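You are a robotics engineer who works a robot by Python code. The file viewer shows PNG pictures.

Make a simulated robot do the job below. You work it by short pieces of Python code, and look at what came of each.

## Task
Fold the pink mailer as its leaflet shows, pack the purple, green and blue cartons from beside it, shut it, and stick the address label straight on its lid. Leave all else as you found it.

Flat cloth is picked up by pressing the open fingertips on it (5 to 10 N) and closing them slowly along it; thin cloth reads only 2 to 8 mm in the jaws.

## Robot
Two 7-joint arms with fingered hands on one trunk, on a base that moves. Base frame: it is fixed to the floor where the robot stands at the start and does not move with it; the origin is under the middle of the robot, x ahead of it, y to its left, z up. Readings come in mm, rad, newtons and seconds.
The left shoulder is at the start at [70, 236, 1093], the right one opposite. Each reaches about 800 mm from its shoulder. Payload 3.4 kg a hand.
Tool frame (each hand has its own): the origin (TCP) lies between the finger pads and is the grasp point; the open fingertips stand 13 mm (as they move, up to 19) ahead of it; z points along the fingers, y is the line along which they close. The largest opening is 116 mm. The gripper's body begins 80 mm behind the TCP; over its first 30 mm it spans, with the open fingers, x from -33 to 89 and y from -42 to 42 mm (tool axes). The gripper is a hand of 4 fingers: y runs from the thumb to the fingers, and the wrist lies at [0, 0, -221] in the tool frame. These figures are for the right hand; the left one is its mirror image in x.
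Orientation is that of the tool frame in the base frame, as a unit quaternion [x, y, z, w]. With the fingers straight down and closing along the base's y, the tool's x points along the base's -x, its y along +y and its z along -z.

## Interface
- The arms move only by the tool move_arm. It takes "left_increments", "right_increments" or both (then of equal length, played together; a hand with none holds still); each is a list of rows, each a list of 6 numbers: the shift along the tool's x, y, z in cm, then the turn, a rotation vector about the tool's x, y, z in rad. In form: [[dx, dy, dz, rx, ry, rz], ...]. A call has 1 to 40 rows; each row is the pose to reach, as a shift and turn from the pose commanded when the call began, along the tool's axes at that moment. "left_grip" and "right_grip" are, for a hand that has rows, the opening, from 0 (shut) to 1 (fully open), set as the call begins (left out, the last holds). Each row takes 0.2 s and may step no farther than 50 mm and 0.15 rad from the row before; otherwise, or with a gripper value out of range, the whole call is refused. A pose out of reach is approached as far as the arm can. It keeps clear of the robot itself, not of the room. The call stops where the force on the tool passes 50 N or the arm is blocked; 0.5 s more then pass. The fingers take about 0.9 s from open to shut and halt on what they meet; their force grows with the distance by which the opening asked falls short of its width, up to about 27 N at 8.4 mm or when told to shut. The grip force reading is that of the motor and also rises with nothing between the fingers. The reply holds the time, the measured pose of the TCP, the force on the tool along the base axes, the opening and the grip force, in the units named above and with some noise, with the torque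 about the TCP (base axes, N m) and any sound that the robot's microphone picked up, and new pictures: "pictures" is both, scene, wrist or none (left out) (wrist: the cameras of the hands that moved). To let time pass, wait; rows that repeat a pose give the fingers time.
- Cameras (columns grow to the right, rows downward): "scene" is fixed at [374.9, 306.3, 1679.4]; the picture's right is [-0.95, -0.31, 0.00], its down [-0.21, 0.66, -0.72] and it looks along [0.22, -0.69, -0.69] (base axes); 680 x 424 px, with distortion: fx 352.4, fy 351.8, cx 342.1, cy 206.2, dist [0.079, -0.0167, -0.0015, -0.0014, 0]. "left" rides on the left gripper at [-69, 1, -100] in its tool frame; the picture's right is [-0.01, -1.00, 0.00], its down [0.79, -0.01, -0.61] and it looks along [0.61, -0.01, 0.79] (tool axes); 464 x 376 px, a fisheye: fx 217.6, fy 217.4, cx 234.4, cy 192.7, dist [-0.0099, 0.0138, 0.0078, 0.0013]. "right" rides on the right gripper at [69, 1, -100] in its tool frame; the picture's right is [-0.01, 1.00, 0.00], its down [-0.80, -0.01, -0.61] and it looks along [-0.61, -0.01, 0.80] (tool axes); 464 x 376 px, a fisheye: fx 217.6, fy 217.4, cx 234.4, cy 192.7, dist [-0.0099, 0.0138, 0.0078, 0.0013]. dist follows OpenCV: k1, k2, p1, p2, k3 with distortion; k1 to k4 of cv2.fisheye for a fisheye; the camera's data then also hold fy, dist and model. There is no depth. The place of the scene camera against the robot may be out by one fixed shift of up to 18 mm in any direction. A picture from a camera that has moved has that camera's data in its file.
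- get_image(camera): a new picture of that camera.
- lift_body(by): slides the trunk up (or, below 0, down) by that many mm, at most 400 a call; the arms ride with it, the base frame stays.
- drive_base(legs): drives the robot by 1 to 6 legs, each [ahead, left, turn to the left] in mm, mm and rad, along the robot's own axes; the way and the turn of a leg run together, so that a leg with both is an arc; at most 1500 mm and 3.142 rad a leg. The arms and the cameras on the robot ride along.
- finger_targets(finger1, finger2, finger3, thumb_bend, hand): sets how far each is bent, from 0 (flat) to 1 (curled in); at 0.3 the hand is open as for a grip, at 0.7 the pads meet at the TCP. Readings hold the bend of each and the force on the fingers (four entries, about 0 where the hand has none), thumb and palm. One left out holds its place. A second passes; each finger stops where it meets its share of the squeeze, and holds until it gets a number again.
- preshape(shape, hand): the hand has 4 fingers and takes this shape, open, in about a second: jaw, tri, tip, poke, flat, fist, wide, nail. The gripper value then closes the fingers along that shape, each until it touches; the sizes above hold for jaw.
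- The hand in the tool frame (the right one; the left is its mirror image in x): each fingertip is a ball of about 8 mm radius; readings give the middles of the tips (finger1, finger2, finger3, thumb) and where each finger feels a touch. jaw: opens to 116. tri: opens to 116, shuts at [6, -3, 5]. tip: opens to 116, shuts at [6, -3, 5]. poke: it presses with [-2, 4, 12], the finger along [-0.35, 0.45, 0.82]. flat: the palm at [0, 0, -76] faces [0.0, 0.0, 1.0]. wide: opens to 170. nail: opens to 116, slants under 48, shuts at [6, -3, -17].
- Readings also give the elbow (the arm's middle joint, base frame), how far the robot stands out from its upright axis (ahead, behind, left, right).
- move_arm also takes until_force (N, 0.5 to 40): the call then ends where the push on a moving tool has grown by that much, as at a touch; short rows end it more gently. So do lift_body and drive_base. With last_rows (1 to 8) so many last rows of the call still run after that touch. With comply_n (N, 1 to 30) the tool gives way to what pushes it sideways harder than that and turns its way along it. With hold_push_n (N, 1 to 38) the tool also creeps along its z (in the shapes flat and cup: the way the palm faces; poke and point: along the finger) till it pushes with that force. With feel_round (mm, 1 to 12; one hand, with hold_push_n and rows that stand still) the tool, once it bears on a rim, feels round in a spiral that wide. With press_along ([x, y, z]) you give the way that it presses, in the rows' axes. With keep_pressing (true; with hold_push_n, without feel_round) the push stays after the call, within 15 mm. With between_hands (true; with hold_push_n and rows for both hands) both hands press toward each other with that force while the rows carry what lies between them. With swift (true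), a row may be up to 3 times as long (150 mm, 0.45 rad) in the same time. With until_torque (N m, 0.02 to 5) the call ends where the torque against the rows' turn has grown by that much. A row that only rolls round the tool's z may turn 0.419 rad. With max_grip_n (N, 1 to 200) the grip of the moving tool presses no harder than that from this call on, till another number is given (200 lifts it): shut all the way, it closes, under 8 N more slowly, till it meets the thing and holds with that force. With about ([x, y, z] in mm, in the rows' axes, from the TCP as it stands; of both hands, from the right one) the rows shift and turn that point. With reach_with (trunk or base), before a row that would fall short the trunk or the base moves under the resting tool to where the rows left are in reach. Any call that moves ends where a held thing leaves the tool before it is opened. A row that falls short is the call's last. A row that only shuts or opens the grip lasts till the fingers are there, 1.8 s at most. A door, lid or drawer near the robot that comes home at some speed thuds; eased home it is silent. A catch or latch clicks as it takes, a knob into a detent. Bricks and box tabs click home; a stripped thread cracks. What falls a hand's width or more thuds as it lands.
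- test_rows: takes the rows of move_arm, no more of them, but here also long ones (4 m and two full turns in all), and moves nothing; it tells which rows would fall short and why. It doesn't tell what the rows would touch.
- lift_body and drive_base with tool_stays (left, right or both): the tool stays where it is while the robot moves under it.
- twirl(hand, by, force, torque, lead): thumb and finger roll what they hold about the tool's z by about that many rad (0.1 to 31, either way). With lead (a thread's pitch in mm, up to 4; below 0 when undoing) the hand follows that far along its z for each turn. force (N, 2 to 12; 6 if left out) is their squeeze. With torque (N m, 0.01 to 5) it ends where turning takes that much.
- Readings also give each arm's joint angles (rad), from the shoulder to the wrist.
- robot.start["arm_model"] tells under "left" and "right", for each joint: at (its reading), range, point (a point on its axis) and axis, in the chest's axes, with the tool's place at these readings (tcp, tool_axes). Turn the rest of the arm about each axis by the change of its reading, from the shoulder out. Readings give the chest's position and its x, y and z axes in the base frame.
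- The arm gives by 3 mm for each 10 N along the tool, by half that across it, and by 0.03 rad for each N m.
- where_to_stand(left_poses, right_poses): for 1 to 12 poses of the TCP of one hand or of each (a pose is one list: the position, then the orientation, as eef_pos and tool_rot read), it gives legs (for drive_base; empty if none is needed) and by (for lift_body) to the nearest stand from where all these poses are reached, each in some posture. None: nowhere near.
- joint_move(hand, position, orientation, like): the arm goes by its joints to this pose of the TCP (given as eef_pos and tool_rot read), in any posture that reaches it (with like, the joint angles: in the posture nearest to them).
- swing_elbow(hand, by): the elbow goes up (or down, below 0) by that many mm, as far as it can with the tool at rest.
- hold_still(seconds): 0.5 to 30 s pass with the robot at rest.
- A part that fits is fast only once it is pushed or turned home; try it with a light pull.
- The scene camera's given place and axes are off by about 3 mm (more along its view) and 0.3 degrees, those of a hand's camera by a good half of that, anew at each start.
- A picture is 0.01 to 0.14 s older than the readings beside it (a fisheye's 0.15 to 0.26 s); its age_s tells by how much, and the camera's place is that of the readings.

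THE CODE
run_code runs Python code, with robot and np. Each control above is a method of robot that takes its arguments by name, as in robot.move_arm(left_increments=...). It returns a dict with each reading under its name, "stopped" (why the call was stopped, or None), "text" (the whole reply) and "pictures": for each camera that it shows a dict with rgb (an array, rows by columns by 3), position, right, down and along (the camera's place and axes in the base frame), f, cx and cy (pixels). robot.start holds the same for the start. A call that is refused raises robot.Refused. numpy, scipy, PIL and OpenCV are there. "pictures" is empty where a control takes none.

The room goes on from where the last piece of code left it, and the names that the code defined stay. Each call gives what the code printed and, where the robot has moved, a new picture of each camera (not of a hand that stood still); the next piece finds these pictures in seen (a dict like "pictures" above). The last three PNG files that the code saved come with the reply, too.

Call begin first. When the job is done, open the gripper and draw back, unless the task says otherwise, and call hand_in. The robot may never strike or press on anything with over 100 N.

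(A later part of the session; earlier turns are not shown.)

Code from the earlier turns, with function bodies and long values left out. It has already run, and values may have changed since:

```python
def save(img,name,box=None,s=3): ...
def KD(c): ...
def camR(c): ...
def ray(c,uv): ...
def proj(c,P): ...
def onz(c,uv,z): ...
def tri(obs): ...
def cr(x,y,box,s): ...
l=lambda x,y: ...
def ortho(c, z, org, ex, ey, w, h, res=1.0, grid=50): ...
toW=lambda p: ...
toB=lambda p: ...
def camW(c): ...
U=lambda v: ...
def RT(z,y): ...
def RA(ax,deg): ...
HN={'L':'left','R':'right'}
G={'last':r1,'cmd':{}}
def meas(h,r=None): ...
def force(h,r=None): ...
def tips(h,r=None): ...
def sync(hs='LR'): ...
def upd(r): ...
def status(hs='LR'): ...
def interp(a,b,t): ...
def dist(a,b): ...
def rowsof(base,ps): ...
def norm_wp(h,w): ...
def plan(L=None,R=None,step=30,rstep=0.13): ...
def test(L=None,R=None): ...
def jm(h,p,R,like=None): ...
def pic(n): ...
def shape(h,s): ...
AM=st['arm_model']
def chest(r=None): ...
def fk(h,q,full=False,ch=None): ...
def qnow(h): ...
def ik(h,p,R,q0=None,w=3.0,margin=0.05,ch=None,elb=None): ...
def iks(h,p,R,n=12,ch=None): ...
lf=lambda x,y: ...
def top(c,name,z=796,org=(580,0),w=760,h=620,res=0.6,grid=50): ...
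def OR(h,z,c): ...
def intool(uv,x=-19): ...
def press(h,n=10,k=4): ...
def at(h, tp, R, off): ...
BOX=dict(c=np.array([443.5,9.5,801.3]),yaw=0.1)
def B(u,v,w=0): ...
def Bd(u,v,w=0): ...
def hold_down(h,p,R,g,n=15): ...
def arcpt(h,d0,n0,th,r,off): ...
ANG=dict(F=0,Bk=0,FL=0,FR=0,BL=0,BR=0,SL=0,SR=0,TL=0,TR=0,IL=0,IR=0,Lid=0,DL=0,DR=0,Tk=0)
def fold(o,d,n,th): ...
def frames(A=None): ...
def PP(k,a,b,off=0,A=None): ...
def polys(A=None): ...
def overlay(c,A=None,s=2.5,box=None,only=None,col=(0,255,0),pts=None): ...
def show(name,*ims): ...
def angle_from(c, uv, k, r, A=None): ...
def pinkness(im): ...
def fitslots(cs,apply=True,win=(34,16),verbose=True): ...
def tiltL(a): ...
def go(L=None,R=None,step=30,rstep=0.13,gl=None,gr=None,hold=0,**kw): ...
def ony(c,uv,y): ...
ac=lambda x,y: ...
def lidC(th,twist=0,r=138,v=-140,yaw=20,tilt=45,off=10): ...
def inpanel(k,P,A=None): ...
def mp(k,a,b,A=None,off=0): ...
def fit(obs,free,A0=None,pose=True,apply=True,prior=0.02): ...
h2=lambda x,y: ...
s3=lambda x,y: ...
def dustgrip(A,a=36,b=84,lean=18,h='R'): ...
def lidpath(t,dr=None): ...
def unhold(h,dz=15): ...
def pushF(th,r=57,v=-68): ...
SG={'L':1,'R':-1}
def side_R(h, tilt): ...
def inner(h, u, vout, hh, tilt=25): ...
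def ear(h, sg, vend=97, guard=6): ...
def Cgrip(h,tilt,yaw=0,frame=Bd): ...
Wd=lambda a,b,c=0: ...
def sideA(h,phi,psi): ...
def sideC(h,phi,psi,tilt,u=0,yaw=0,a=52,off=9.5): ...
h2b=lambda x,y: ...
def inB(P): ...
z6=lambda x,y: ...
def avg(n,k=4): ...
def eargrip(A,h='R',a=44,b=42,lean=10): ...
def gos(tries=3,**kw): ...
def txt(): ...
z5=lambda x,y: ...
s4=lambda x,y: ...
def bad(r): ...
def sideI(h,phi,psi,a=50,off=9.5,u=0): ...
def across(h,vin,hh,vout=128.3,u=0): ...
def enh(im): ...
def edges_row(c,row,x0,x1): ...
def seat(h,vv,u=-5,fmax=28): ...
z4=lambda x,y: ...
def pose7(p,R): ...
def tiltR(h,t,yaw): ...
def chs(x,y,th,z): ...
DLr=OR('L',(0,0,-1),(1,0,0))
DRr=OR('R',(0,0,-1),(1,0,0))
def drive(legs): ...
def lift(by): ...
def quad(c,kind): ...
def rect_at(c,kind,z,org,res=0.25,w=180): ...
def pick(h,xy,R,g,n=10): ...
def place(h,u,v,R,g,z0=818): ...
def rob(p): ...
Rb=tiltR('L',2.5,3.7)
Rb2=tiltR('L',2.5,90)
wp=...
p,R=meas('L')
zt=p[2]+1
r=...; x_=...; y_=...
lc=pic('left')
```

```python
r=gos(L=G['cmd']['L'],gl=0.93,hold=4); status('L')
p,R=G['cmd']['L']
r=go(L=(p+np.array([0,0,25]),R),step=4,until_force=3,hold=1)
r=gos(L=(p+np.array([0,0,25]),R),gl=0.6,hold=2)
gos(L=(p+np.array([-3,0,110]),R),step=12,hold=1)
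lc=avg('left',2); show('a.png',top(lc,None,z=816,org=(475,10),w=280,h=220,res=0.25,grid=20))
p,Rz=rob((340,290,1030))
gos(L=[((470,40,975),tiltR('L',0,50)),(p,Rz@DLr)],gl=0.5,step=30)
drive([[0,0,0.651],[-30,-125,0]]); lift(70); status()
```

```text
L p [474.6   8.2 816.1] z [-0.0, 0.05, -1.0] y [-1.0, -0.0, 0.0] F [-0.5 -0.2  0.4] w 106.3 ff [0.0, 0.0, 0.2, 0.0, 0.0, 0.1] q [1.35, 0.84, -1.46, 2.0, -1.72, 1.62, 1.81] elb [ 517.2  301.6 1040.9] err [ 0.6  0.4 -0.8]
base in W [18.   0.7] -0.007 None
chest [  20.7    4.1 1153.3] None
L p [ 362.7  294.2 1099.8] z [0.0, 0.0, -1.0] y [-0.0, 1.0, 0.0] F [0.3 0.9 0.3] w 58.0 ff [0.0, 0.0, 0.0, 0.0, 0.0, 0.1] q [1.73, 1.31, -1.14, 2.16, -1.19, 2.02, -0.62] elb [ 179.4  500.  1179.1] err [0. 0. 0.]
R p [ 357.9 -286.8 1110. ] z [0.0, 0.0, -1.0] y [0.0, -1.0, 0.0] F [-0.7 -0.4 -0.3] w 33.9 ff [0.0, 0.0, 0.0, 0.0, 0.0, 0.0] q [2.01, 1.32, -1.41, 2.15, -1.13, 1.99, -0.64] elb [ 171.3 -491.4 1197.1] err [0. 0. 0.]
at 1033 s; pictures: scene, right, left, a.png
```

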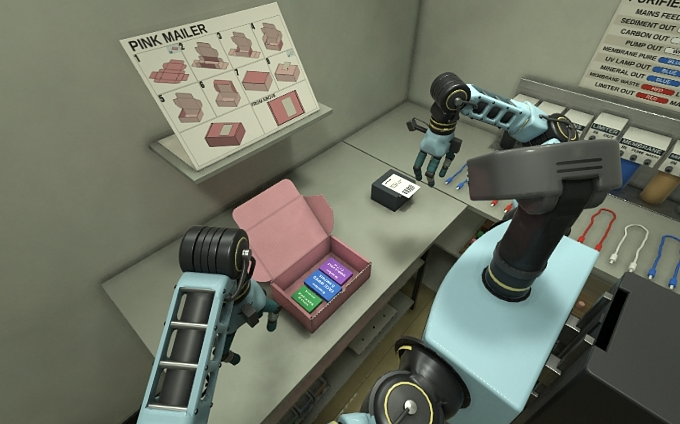

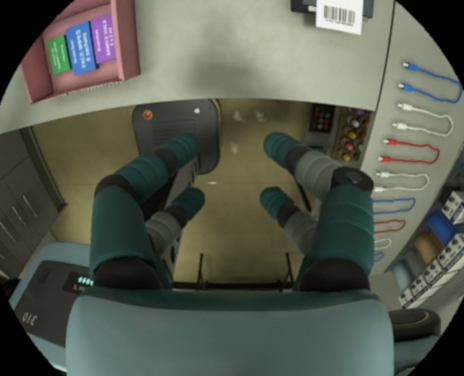

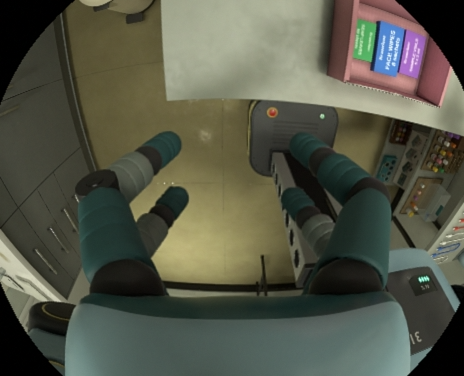

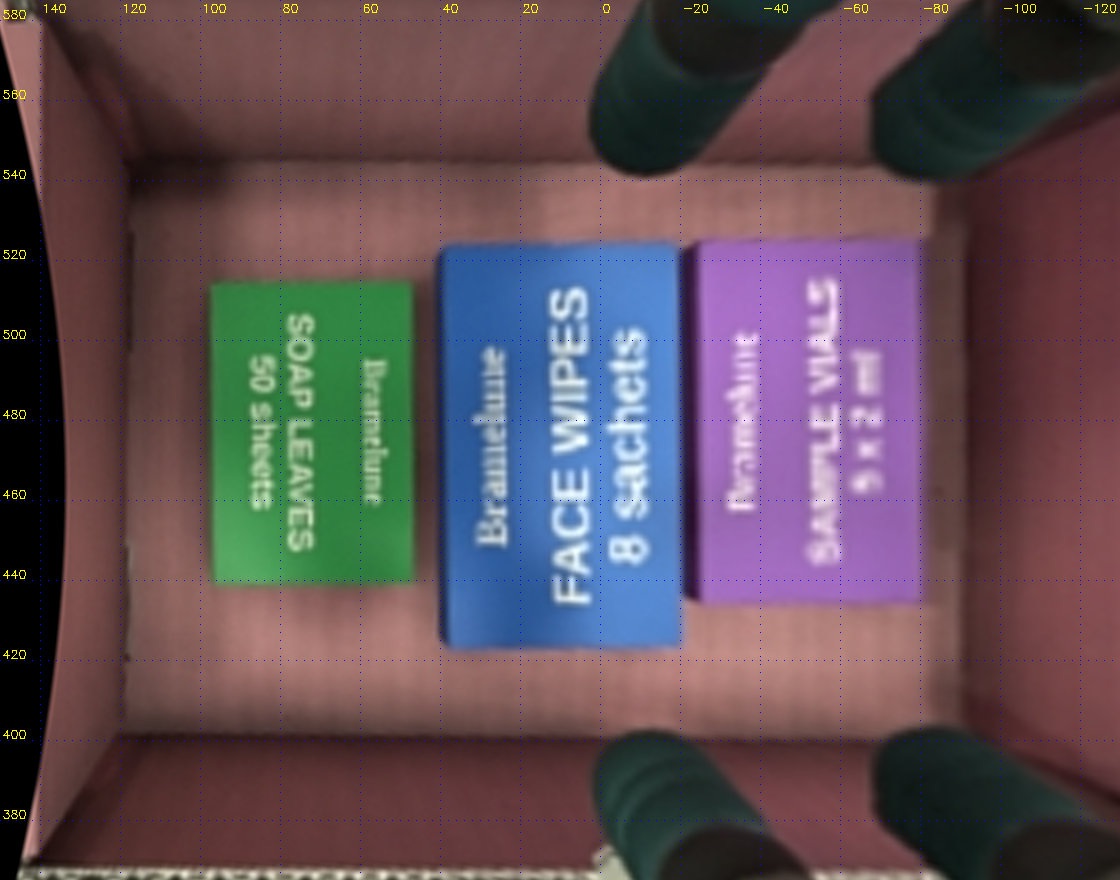

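```python
gos(R=[((400,-150,1030),DRr),(B(-10,0,150),OR('R',Bd(0.45,0,-1),Bd(1,0)))],L=((470,290,1000),OR('L',(0.5,-0.5,-1),(1,0,0))),gr=1,gl=1,step=30,hold=2)
rc=avg('right',3); lc=avg('left',3); sc=avg('scene',3)
show('a.png',overlay(rc,None,4,(0,0,464,300)))
show('b.png',overlay(lc,None,2.5,(100,0,464,300)),overlay(sc,None,5,(215,165,395,345)))
```

```text
at 1037 s; pictures: scene, right, left, a.png, b.png
```

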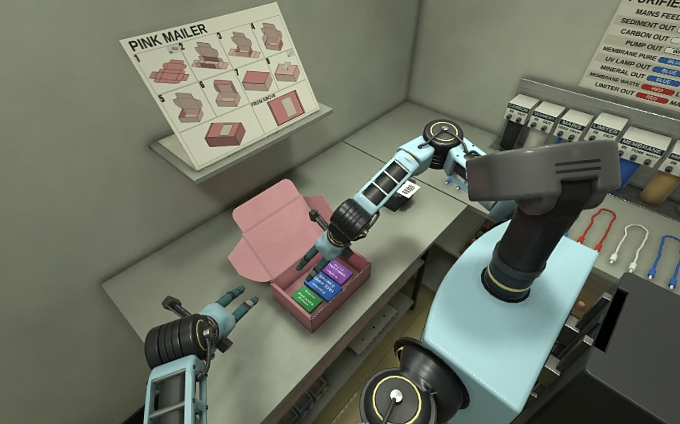

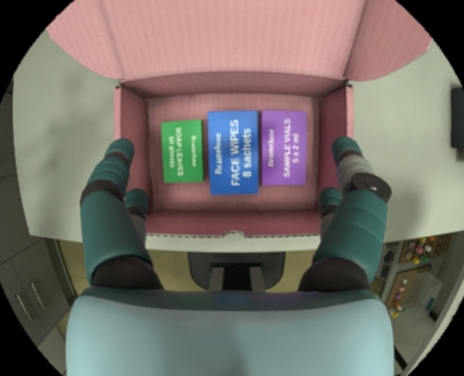

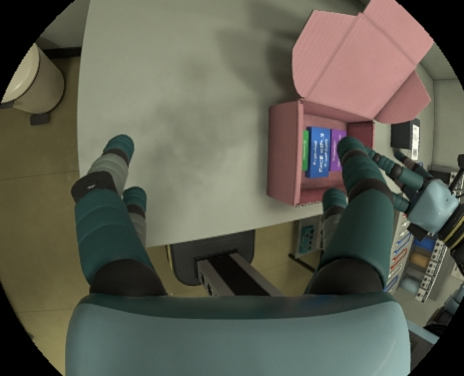

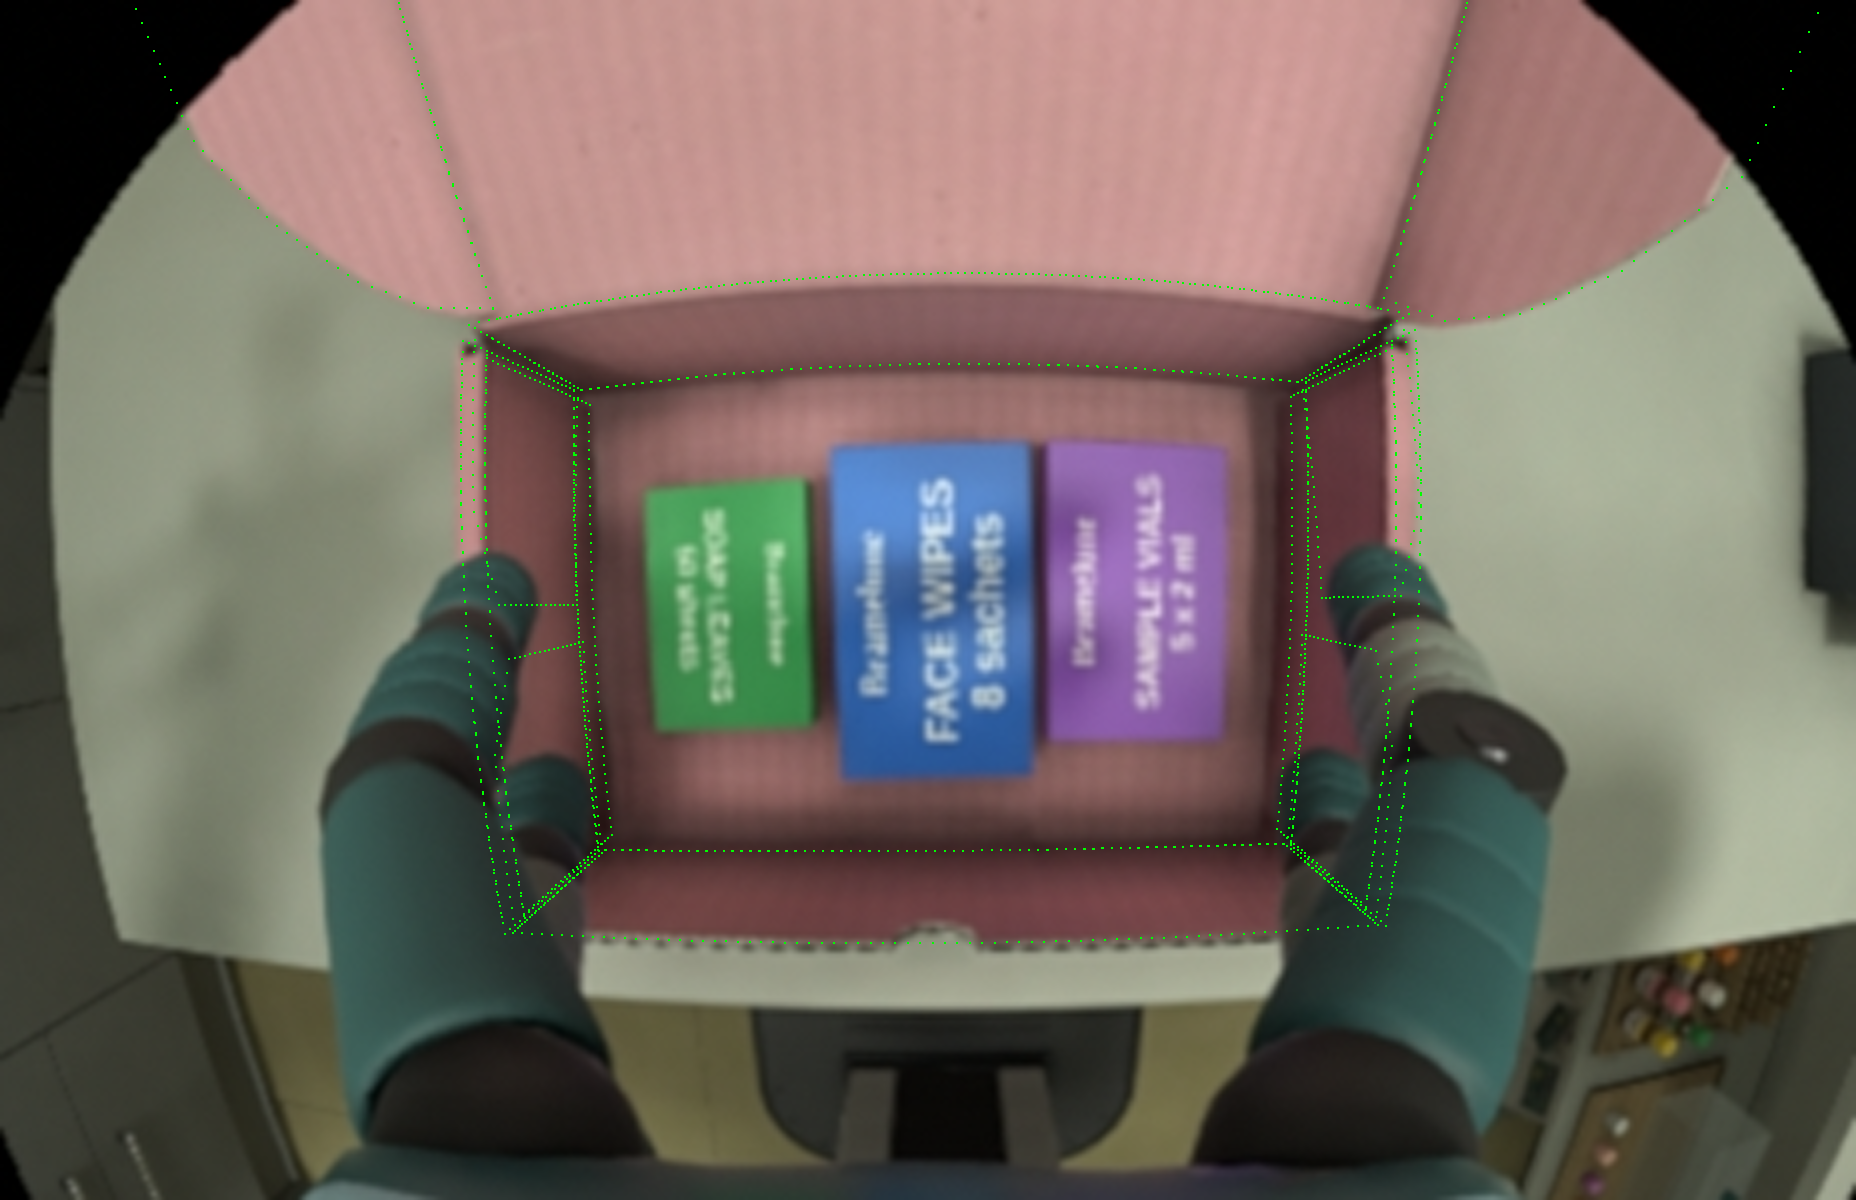

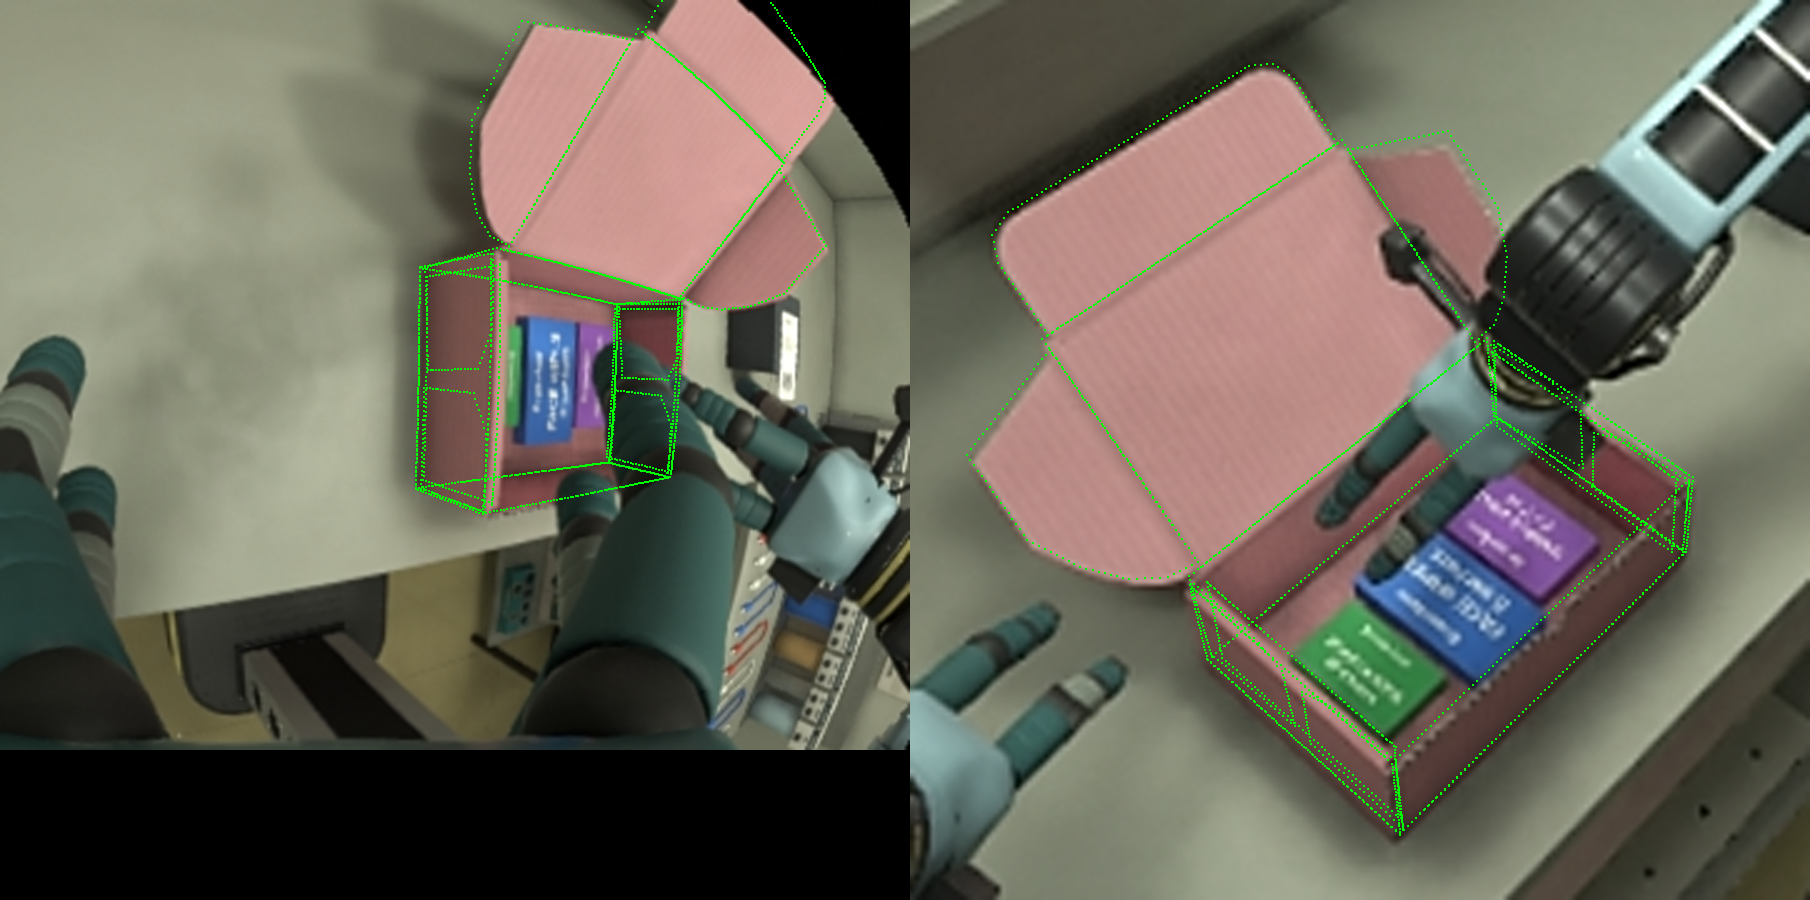

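```python
BOX['c'][:2]=(476,7)
gos(L=(B(-10,140,140),Cgrip('L',0)),R=(B(-30,-170,150),Cgrip('R',0)),gl=0,gr=0,step=25,hold=2)
c1=seat('L',120.5,u=-5,fmax=20)
gos(L=(B(-20,220,150),Cgrip('L',0)),step=25)
c2=seat('R',-(-118.5),u=-10,fmax=20)
show('b.png',overlay(c1,None,4,(150,10,320,260),only=[]),overlay(c2,None,4,(150,10,320,260),only=[]))
```

```text
STOP stopped in row 7 (left hand): the force on the tool changed by as much as was asked; the c
[ -4.2 121.   88.6]
3 [0.5 0.9 4.2] [ -4.6 120.7  88.3] [-23.2 116.1  84.1] [ 14.6 116.7  84. ]
6 [ 0.9 -0.8 12.5] [ -4.5 120.2  88.6] [-23.3 114.9  86.1] [ 14.6 116.2  84.4]
9 [ 0.6 -0.9 19.1] [ -4.5 119.8  88.3] [-23.1 114.8  84.9] [ 13.7 117.3  84.6]
12 [-0.1 -1.2 23.5] [ -5.4 119.4  88.7] [-24.1 114.5  85.3] [ 14.1 116.7  86.2]
   STOP stopped in row 7 (right hand): the force on the tool changed by as much as was asked; the 
[ -11.4 -117.4   88.1]
3 [-0.1  0.5  7.5] [ -12.  -117.5   88.7] [ -31.3 -111.    84.1] [   5.3 -111.9   83. ]
6 [ 0.5  0.7 12.6] [ -12.1 -117.1   88.4] [ -31.4 -110.6   83.7] [   6.2 -112.8   84.5]
9 [ 1.   1.1 18.4] [ -11.2 -115.8   85.8] [ -30.5 -109.3   81.1] [   7.1 -111.5   81.9]
12 [ 2.3 -0.3 23.4] [ -11.3 -116.1   85.7] [ -30.1 -110.9   81.9] [   7.  -111.7   81.8]
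at 1067 s; pictures: scene, right, left, b.png
```

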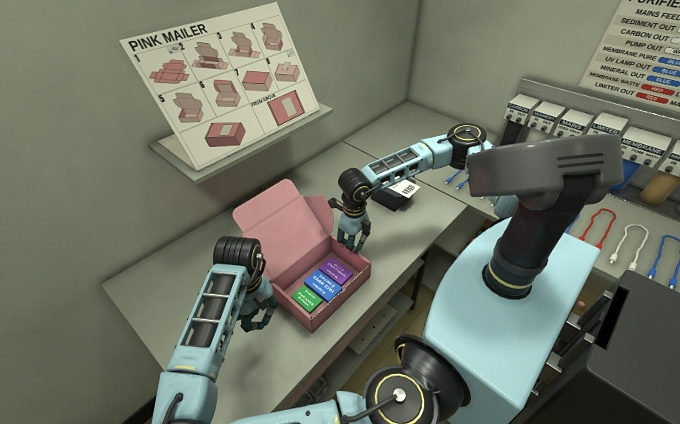

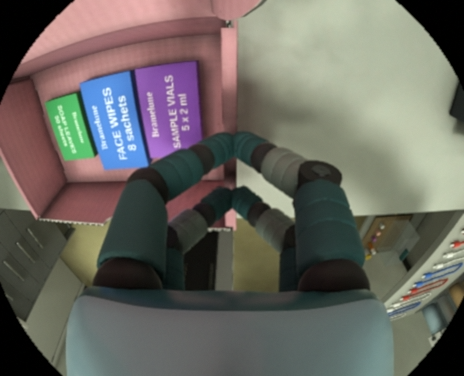

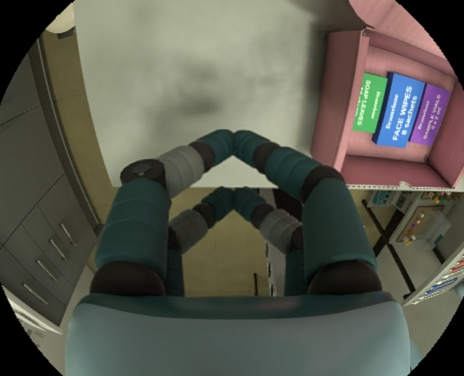

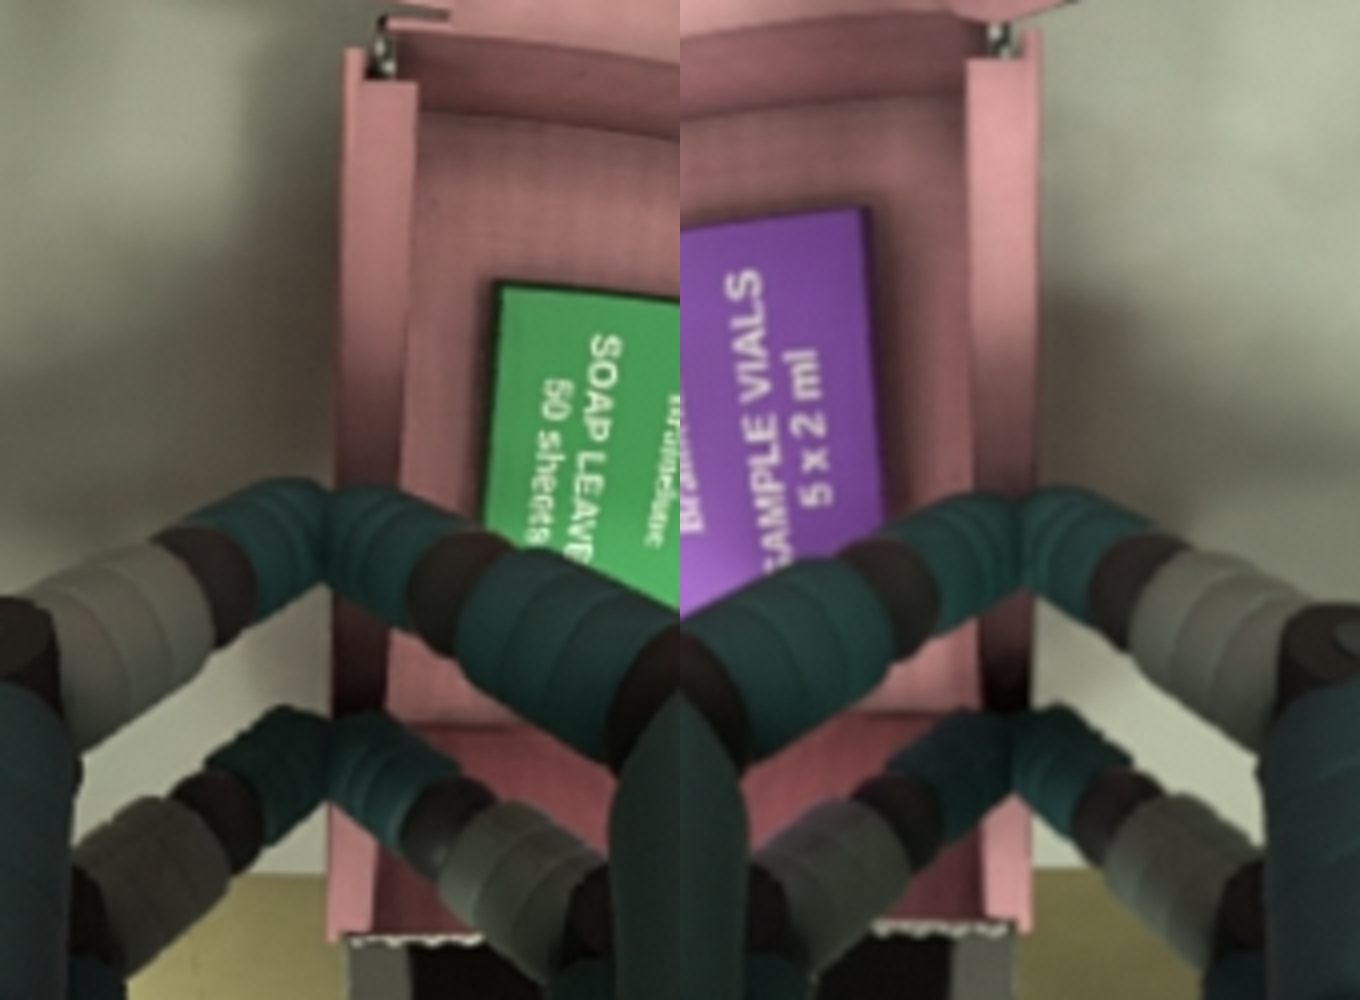

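```python
def LA(beta,**k): return {'Lid':180-ANG['Bk']-beta,**k}
def holderR(v=-45,hh=48,lean=25,h='R'):
    t=np.radians(lean); s=SG[h]
    return (B(-77.5,v,hh),OR(h,Bd(0,-s*np.sin(t),-np.cos(t)),Bd(0,s)))
def tuckgrip(A,a=38,v=0,lean=40,h='L',cam=-1):
    o,d,n,e=frames(A)['Tk']; s=SG[h]; t=np.radians(lean)
    z=-d*np.cos(t)-s*e*np.sin(t); R=OR(h,z,cam*s*e)
    return (o+d*a+e*v-R[:,2]*4,R)
def strad(h,beta,flap=97,b=105,a=34,phi=28,lean=0,cam=1,gap=0,vin=14):
    # front tips on the outer face of the dust flap, rear tips behind the lid
    A=LA(beta,**{'D'+h:flap}); o,d,n,e=frames(A)['D'+h]; nl=frames(A)['Lid'][2]; s=SG[h]; v=Bd(0,1)
    pf=o+d*a-n*9.3+e*b; pr=o-s*v*vin-nl*(9.3+gap)+e*b
    y=U(pf-pr); sp=np.linalg.norm(pf-pr); z=np.cross(y,e); z=z*np.sign(-z@(s*v))
    z=z*np.cos(np.radians(lean))-e*np.sin(np.radians(lean))
    R=OR(h,z,cam*e); return ((pf+pr)/2-R[:,2]*4.5,R),(sp-16)/116
def chk(h,poses,ch,q0=None):
    q=qnow(h) if q0 is None else q0; rg=np.array(AM[HN[h]]['range'])
    for P in poses:
        q,e=ik(h,P[0],P[1],q,w=0.5,margin=0.08,ch=ch); pts=fk(h,q,True,ch)[2]
        print('  ',np.round(P[0]),'z',np.round(P[1][:,2],2),'err',round(e,1),'q',np.round(q,2),'elb',np.round(pts[3]))
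    return q
csave=BOX['c'].copy(); BOX['c'][0]=450; ch=chs(50,0,0,1130)
print('holder'); chk('R',[holderR()],ch)
print('dust L'); chk('L',[dustgrip(LA(b_,DL=f_),38,86,10,'L') for b_,f_ in((136,0),(110,0),(85,0),(62,0),(110,0),(110,35),(110,70),(110,100))],ch)
for cam in (-1,1):
    print('tuck',cam); chk('L',[tuckgrip(LA(b_,Tk=f_),cam=cam) for b_,f_ in((100,0),(104,35),(108,70),(112,100))],ch)
for cam in (-1,1):
    print('strad',cam,strad('L',100)[1]); chk('L',[strad('L',b_,cam=cam)[0] for b_ in(100,80,60,40,20)],ch)
BOX['c'][:]=csave
```

```text
holder
   [372. -38. 849.] z [ 0.   0.4 -0.9] err 0.0 q [ 1.3  0.9 -1.6  2.3 -1.8  1.1  1.4] elb [ 307. -428. 1079.]
dust L
   [593. 157. 935.] z [ 0.1 -1.   0.1] err 0.0 q [ 0.5  0.6 -0.4  1.1 -0.8  1.4 -2.4] elb [262. 372. 938.]
   [561. 157. 956.] z [ 0.1 -1.   0.2] err 0.0 q [ 0.4  0.6 -0.2  1.3 -0.8  1.4 -2.8] elb [243. 374. 926.]
   [524. 157. 961.] z [-0.  -1.   0.2] err 2.4 q [ 0.4  0.   0.4  1.4 -1.4  1.9 -2.9] elb [246. 260. 888.]
   [491. 157. 951.] z [-0.1 -1.   0.1] err 63.0 q [ 0.3  0.   0.4  1.7 -1.4  1.9 -2.9] elb [214. 257. 873.]
   [561. 157. 956.] z [ 0.1 -1.   0.2] err 0.0 q [ 0.5  0.1  0.3  1.3 -1.4  1.8 -2.6] elb [263. 268. 898.]
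   [538. 149. 964.] z [ 0.6 -0.8 -0. ] err 0.0 q [ 0.  -0.2  0.4  2.1 -1.9  1.5 -2.4] elb [155. 196. 861.]
   [524. 129. 969.] z [ 0.9 -0.3 -0.1] err 14.6 q [-0.3  0.  -0.1  2.4 -2.8  0.7 -1.8] elb [ 53. 236. 863.]
   [522. 108. 970.] z [ 1.   0.2 -0.2] err 74.3 q [-0.7 -0.3 -0.3  2.3 -2.8  0.1 -2.4] elb [-15. 143. 909.]
tuck -1
   [ 565.   10. 1064.] z [-0.1 -0.6 -0.8] err 0.0 q [ 1.4  0.4 -1.   1.3 -1.3  1.6 -2.2] elb [ 377.  328. 1110.]
   [ 553.   10. 1060.] z [ 0.3 -0.6 -0.7] err 0.0 q [ 1.3  0.7 -1.   1.9 -1.6  1.2 -2.2] elb [ 346.  386. 1089.]
   [ 545.   10. 1044.] z [ 0.6 -0.6 -0.5] err 0.0 q [ 1.1  0.8 -1.   2.2 -2.2  0.9 -2.1] elb [ 307.  422. 1052.]
   [ 547.   10. 1023.] z [ 0.8 -0.6 -0.2] err 0.0 q [ 0.4  0.6 -0.6  2.3 -2.8  0.8 -2.6] elb [225. 370. 914.]
tuck 1
   [ 565.   10. 1064.] z [-0.1 -0.6 -0.8] err 0.0 q [ 1.6  0.5 -1.3  1.3 -1.1  1.4  0.9] elb [ 372.  342. 1145.]
   [ 553.   10. 1060.] z [ 0.3 -0.6 -0.7] err 0.0 q [ 1.6  0.7 -1.3  1.9 -1.5  1.1  1. ] elb [ 338.  402. 1135.]
   [ 545.   10. 1044.] z [ 0.6 -0.6 -0.5] err 0.0 q [ 1.4  0.9 -1.3  2.2 -2.2  0.8  1.2] elb [ 308.  433. 1095.]
   [ 547.   10. 1023.] z [ 0.8 -0.6 -0.2] err 0.0 q [ 0.4  0.6 -0.6  2.3 -2.8  0.8  0.5] elb [225. 370. 914.]
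strad -1 0.2769549637377915
   [539. 115. 981.] z [-0.4 -0.9  0.1] err 0.0 q [ 1.   0.6 -1.1  0.9 -0.4  1.7  0. ] elb [ 329.  371. 1016.]
   [502. 115. 977.] z [-0.4 -0.9 -0.1] err 0.0 q [ 0.9  0.8 -1.   1.3 -0.5  1.6 -0.2] elb [ 299.  410. 1017.]
   [469. 115. 961.] z [-0.3 -0.9 -0.2] err 0.0 q [ 0.8  0.9 -0.9  1.6 -0.6  1.4 -0.5] elb [ 267.  440. 1019.]
   [444. 115. 935.] z [-0.2 -0.9 -0.3] err 0.0 q [ 0.7  1.1 -0.9  1.8 -0.7  1.3 -0.8] elb [ 233.  463. 1024.]
   [429. 115. 901.] z [-0.1 -0.9 -0.4] err 0.0 q [ 0.6  1.1 -0.9  1.9 -0.8  1.1 -1.1] elb [ 204.  479. 1030.]
strad 1 0.2769549637377915
   [539. 115. 981.] z [-0.4 -0.9  0.1] err 0.0 q [ 0.8  0.4 -0.5  0.9 -0.8  1.8 -2.9] elb [321. 339. 976.]
   [502. 115. 977.] z [-0.4 -0.9 -0.1] err 13.6 q [ 0.6  0.3 -0.1  1.4 -1.2  1.9 -2.9] elb [283. 315. 924.]
   [469. 115. 961.] z [-0.3 -0.9 -0.2] err 51.4 q [ 0.4  0.3  0.   1.7 -1.4  1.9 -2.9] elb [247. 311. 899.]
   [444. 115. 935.] z [-0.2 -0.9 -0.3] err 99.0 q [ 0.3  0.3  0.   2.  -1.5  1.9 -2.9] elb [227. 317. 890.]
   [429. 115. 901.] z [-0.1 -0.9 -0.4] err 51.4 q [ 1.8  0.9 -2.5  1.8 -2.8 -0.9 -2. ] elb [ 292.  450. 1141.]
at 1067 s; pictures: none, as the robot has not moved
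```

```python
def dustgrip(A,a=38,b=86,lean=10,h='L',cam=-1):
    o,d,n,e=frames(A)['D'+h]; z=-d*np.cos(np.radians(lean))-e*np.sin(np.radians(lean))
    R=OR(h,z,cam*e); return (o+d*a+e*b-R[:,2]*4,R)
csave=BOX['c'].copy(); BOX['c'][0]=450; ch=chs(50,0,0,1130)
for lean in (0,15):
  print('dust L',lean); chk('L',[dustgrip(LA(b_,DL=f_),38,90,lean,'L') for b_,f_ in((136,0),(136,35),(136,70),(136,100),(136,40),(110,35),(85,35),(62,35),(100,50))],ch)
BOX['c'][:]=csave
```

```text
dust L 0
   [596. 157. 938.] z [-0. -1. -0.] err 0.0 q [ 1.   0.8 -1.1  1.  -0.3  1.4  0.6] elb [ 303.  406. 1016.]
   [579. 149. 956.] z [ 0.4 -0.8 -0.4] err 0.0 q [ 1.1  1.2 -1.3  1.9 -0.8  0.6  1.2] elb [ 230.  484. 1082.]
   [569. 129. 967.] z [ 0.7 -0.3 -0.7] err 0.0 q [ 1.1  1.1 -1.2  2.2 -2.2  1.1  2.6] elb [ 266.  462. 1075.]
   [567. 108. 968.] z [ 0.7  0.2 -0.7] err 0.0 q [ 1.3  0.6 -1.3  2.1 -2.5  1.8  2.9] elb [ 355.  363. 1070.]
   [577. 147. 958.] z [ 0.5 -0.8 -0.5] err 0.0 q [ 0.4  0.8 -0.3  1.9 -1.6  1.   1.6] elb [214. 427. 955.]
   [540. 149. 969.] z [ 0.5 -0.8 -0.2] err 0.0 q [-0.   0.7  0.   2.1 -1.5  0.9  1. ] elb [142. 405. 913.]
   [500. 149. 963.] z [ 0.6 -0.8  0.1] err 0.0 q [-0.3  0.4  0.2  2.2 -1.4  0.9  0.3] elb [ 77. 341. 878.]
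   [468. 149. 944.] z [ 0.5 -0.8  0.3] err 0.0 q [-0.3  0.1  0.2  2.  -1.1  1.1 -0.4] elb [ 56. 279. 865.]
   [515. 142. 970.] z [ 0.8 -0.6 -0.1] err 0.0 q [-0.2 -0.1  0.2  2.4 -2.1  1.2  0.8] elb [ 90. 206. 858.]
dust L 15
   [597. 157. 939.] z [-0.2 -1.  -0.2] err 0.0 q [ 1.1  0.6 -1.1  0.8 -0.6  1.6  0.7] elb [ 338.  371. 1035.]
   [580. 149. 956.] z [ 0.2 -0.8 -0.6] err 0.0 q [ 1.2  1.1 -1.2  1.7 -1.   1.   1.4] elb [ 265.  464. 1077.]
   [570. 129. 967.] z [ 0.4 -0.3 -0.8] err 0.0 q [ 1.4  1.  -1.2  2.  -1.9  1.2  2.5] elb [ 295.  446. 1099.]
   [568. 108. 969.] z [ 0.5  0.2 -0.9] err 0.0 q [ 1.5  0.6 -1.4  1.9 -2.1  1.7  2.9] elb [ 365.  357. 1123.]
   [578. 147. 958.] z [ 0.2 -0.7 -0.6] err 0.0 q [ 0.9  1.  -0.8  1.8 -1.3  1.1  1.6] elb [ 261.  455. 1043.]
   [540. 149. 969.] z [ 0.4 -0.8 -0.4] err 0.0 q [ 0.6  1.3 -0.7  2.1 -1.2  0.6  1.2] elb [ 191.  494. 1062.]
   [500. 149. 964.] z [ 0.6 -0.8 -0.2] err 0.0 q [-0.3  1.1  0.   2.3 -1.3  0.4  0.6] elb [ 111.  481. 1003.]
   [467. 149. 945.] z [ 0.6 -0.8  0. ] err 0.0 q [-0.5  0.6  0.1  2.2 -1.1  0.6 -0.2] elb [ 36. 392. 918.]
   [516. 142. 971.] z [ 0.7 -0.6 -0.4] err 0.0 q [-0.1  0.4  0.1  2.4 -2.2  1.2  1.4] elb [126. 340. 875.]
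at 1067 s; pictures: none, as the robot has not moved
```

```python
sync('LR')
gos(R=(B(-60,-130,150),OR('R',(0,0,-1),Bd(1,-1))),L=((420,300,980),DLr),step=25)
drive([[32,0,0.007]])
H=holderR(); up=np.array([0,0,1.])
gos(R=(H[0]-H[1][:,2]*65,H[1]),gr=0.35,step=20,hold=2); rc=pic('right')
r=go(R=H,step=8,until_force=3,hold=1); status('R')
if not r['stopped']:
    gos(R=H,gr=0,hold=6,max_grip_n=14); status('R')
    BOX['c'][0]=450
    gos(R=holderR(),step=4,hold=2); status('R')
show('a.png',overlay(rc,None,2))
```

```text
base in W [48.8  1.5] 0.01 None
R p [396.9 -38.7 851.1] z [-0.0, 0.42, -0.91] y [-1.0, -0.0, 0.0] F [ 0.3 -0.3  0.4] w 40.1 ff [0.1, 0.0, 0.0, 0.0, 0.0, 0.0] q [1.38, 0.86, -1.76, 2.21, -1.79, 0.95, 1.36] elb [ 317.6 -418.1 1119.5] err [-1.6 -0.7  1.8]
R p [396.6 -38.2 850.7] z [-0.0, 0.42, -0.91] y [-1.0, -0.0, -0.0] F [ 1.4 -0.1  0.9] w 0.0 ff [12.0, 12.6, 10.9, 0.1, 13.9, 0.1] q [1.38, 0.86, -1.77, 2.21, -1.79, 0.95, 1.36] elb [ 315.4 -419.4 1120. ] err [-1.9 -0.2  1.4]
R p [369.5 -37.9 851.2] z [-0.0, 0.42, -0.91] y [-1.0, -0.0, 0.0] F [0.5 0.4 0.6] w 0.0 ff [12.9, 12.5, 12.6, 0.1, 13.2, 0.1] q [1.36, 0.88, -1.78, 2.3, -1.87, 0.96, 1.45] elb [ 311.2 -424.2 1114.9] err [-3.   0.1  1.9]
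at 1084 s; pictures: scene, right, left, a.png
```

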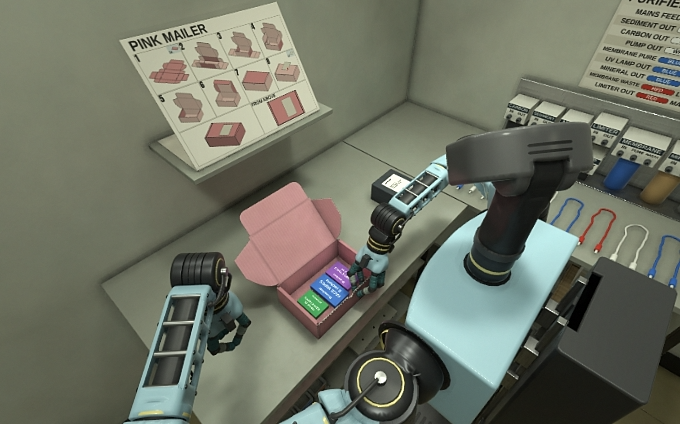

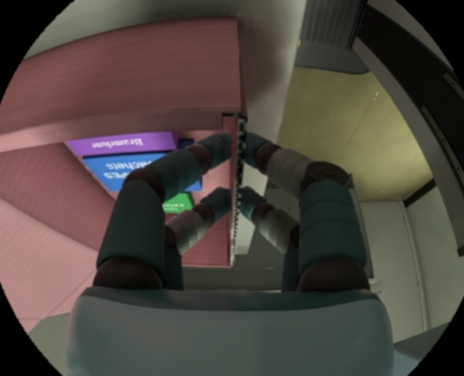

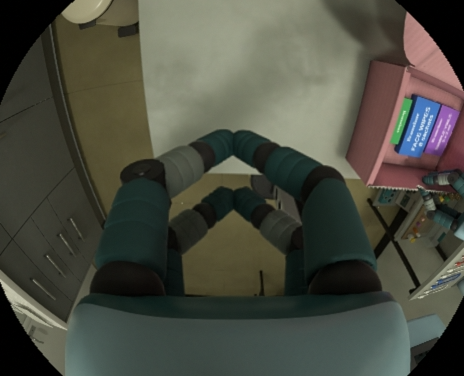

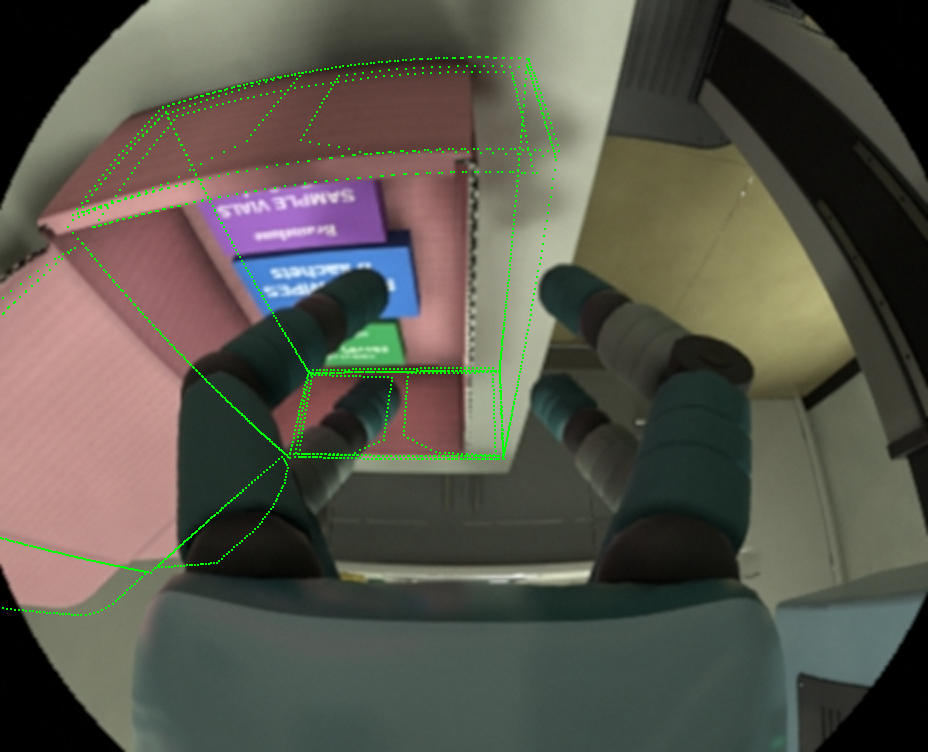

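```python
BOX['c'][0]=448
sync('L')
Pd=dustgrip(LA(136.5,DL=0),38,90,10,'L'); pre=(Pd[0]-Pd[1][:,2]*65,Pd[1])
wp=[((500,290,990),OR('L',(0,-0.6,-1),(-0.2,1,0))),(pre[0]+np.array([0,15,10]),pre[1]),pre]
test(L=wp+[Pd]+[dustgrip(LA(136.5,DL=f_),38,90,10,'L') for f_ in (35,70,100)])
print(pre)
```

```text
every row is in reach
left fingertips at the last pose, as now bent (base frame): [[716.0, -181.0, 953.0], [744.0, -193.0, 975.0], [748.0, -182.0, 976.0], [718.0, -172.0, 955.0]]
(array([603.4, 221. , 945.9]), array([[ 0.7, -0.7, -0.1],
       [-0.2,  0. , -1. ],
       [ 0.7,  0.7, -0.1]]))
at 1084 s; pictures: scene
```

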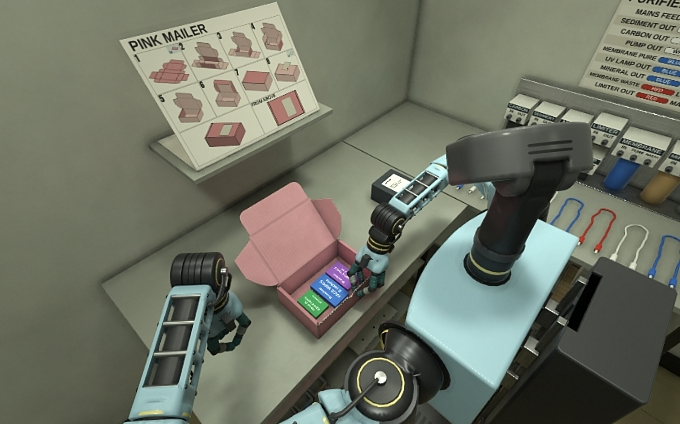

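```python
r=gos(L=wp,gl=0.35,step=25,hold=2); status()
lc=avg('left',2); show('a.png',overlay(lc,LA(136.5),3.5,(0,0,464,300)))
```

```text
L p [601.9 222.8 944.9] z [-0.12, -0.98, -0.12] y [-0.69, -0.0, 0.72] F [ 0.6  0.1 -0.4] w 40.5 ff [0.1, 0.0, 0.0, 0.0, 0.0, 0.0] q [1.15, 0.55, -1.25, 0.39, -0.44, 1.83, 0.48] elb [ 347.8  360.3 1068.1] err [-1.5  1.8 -1. ]
R p [369.4 -38.1 851.6] z [-0.0, 0.42, -0.91] y [-1.0, -0.0, 0.0] F [ 0.5 -0.6  0.5] w 0.0 ff [12.7, 13.0, 12.6, 0.0, 12.9, 0.0] q [1.39, 0.88, -1.8, 2.31, -1.86, 0.95, 1.46] elb [ 313.8 -424.3 1121.2] err [-3.1 -0.1  2.3]
at 1089 s; pictures: scene, left, a.png
```

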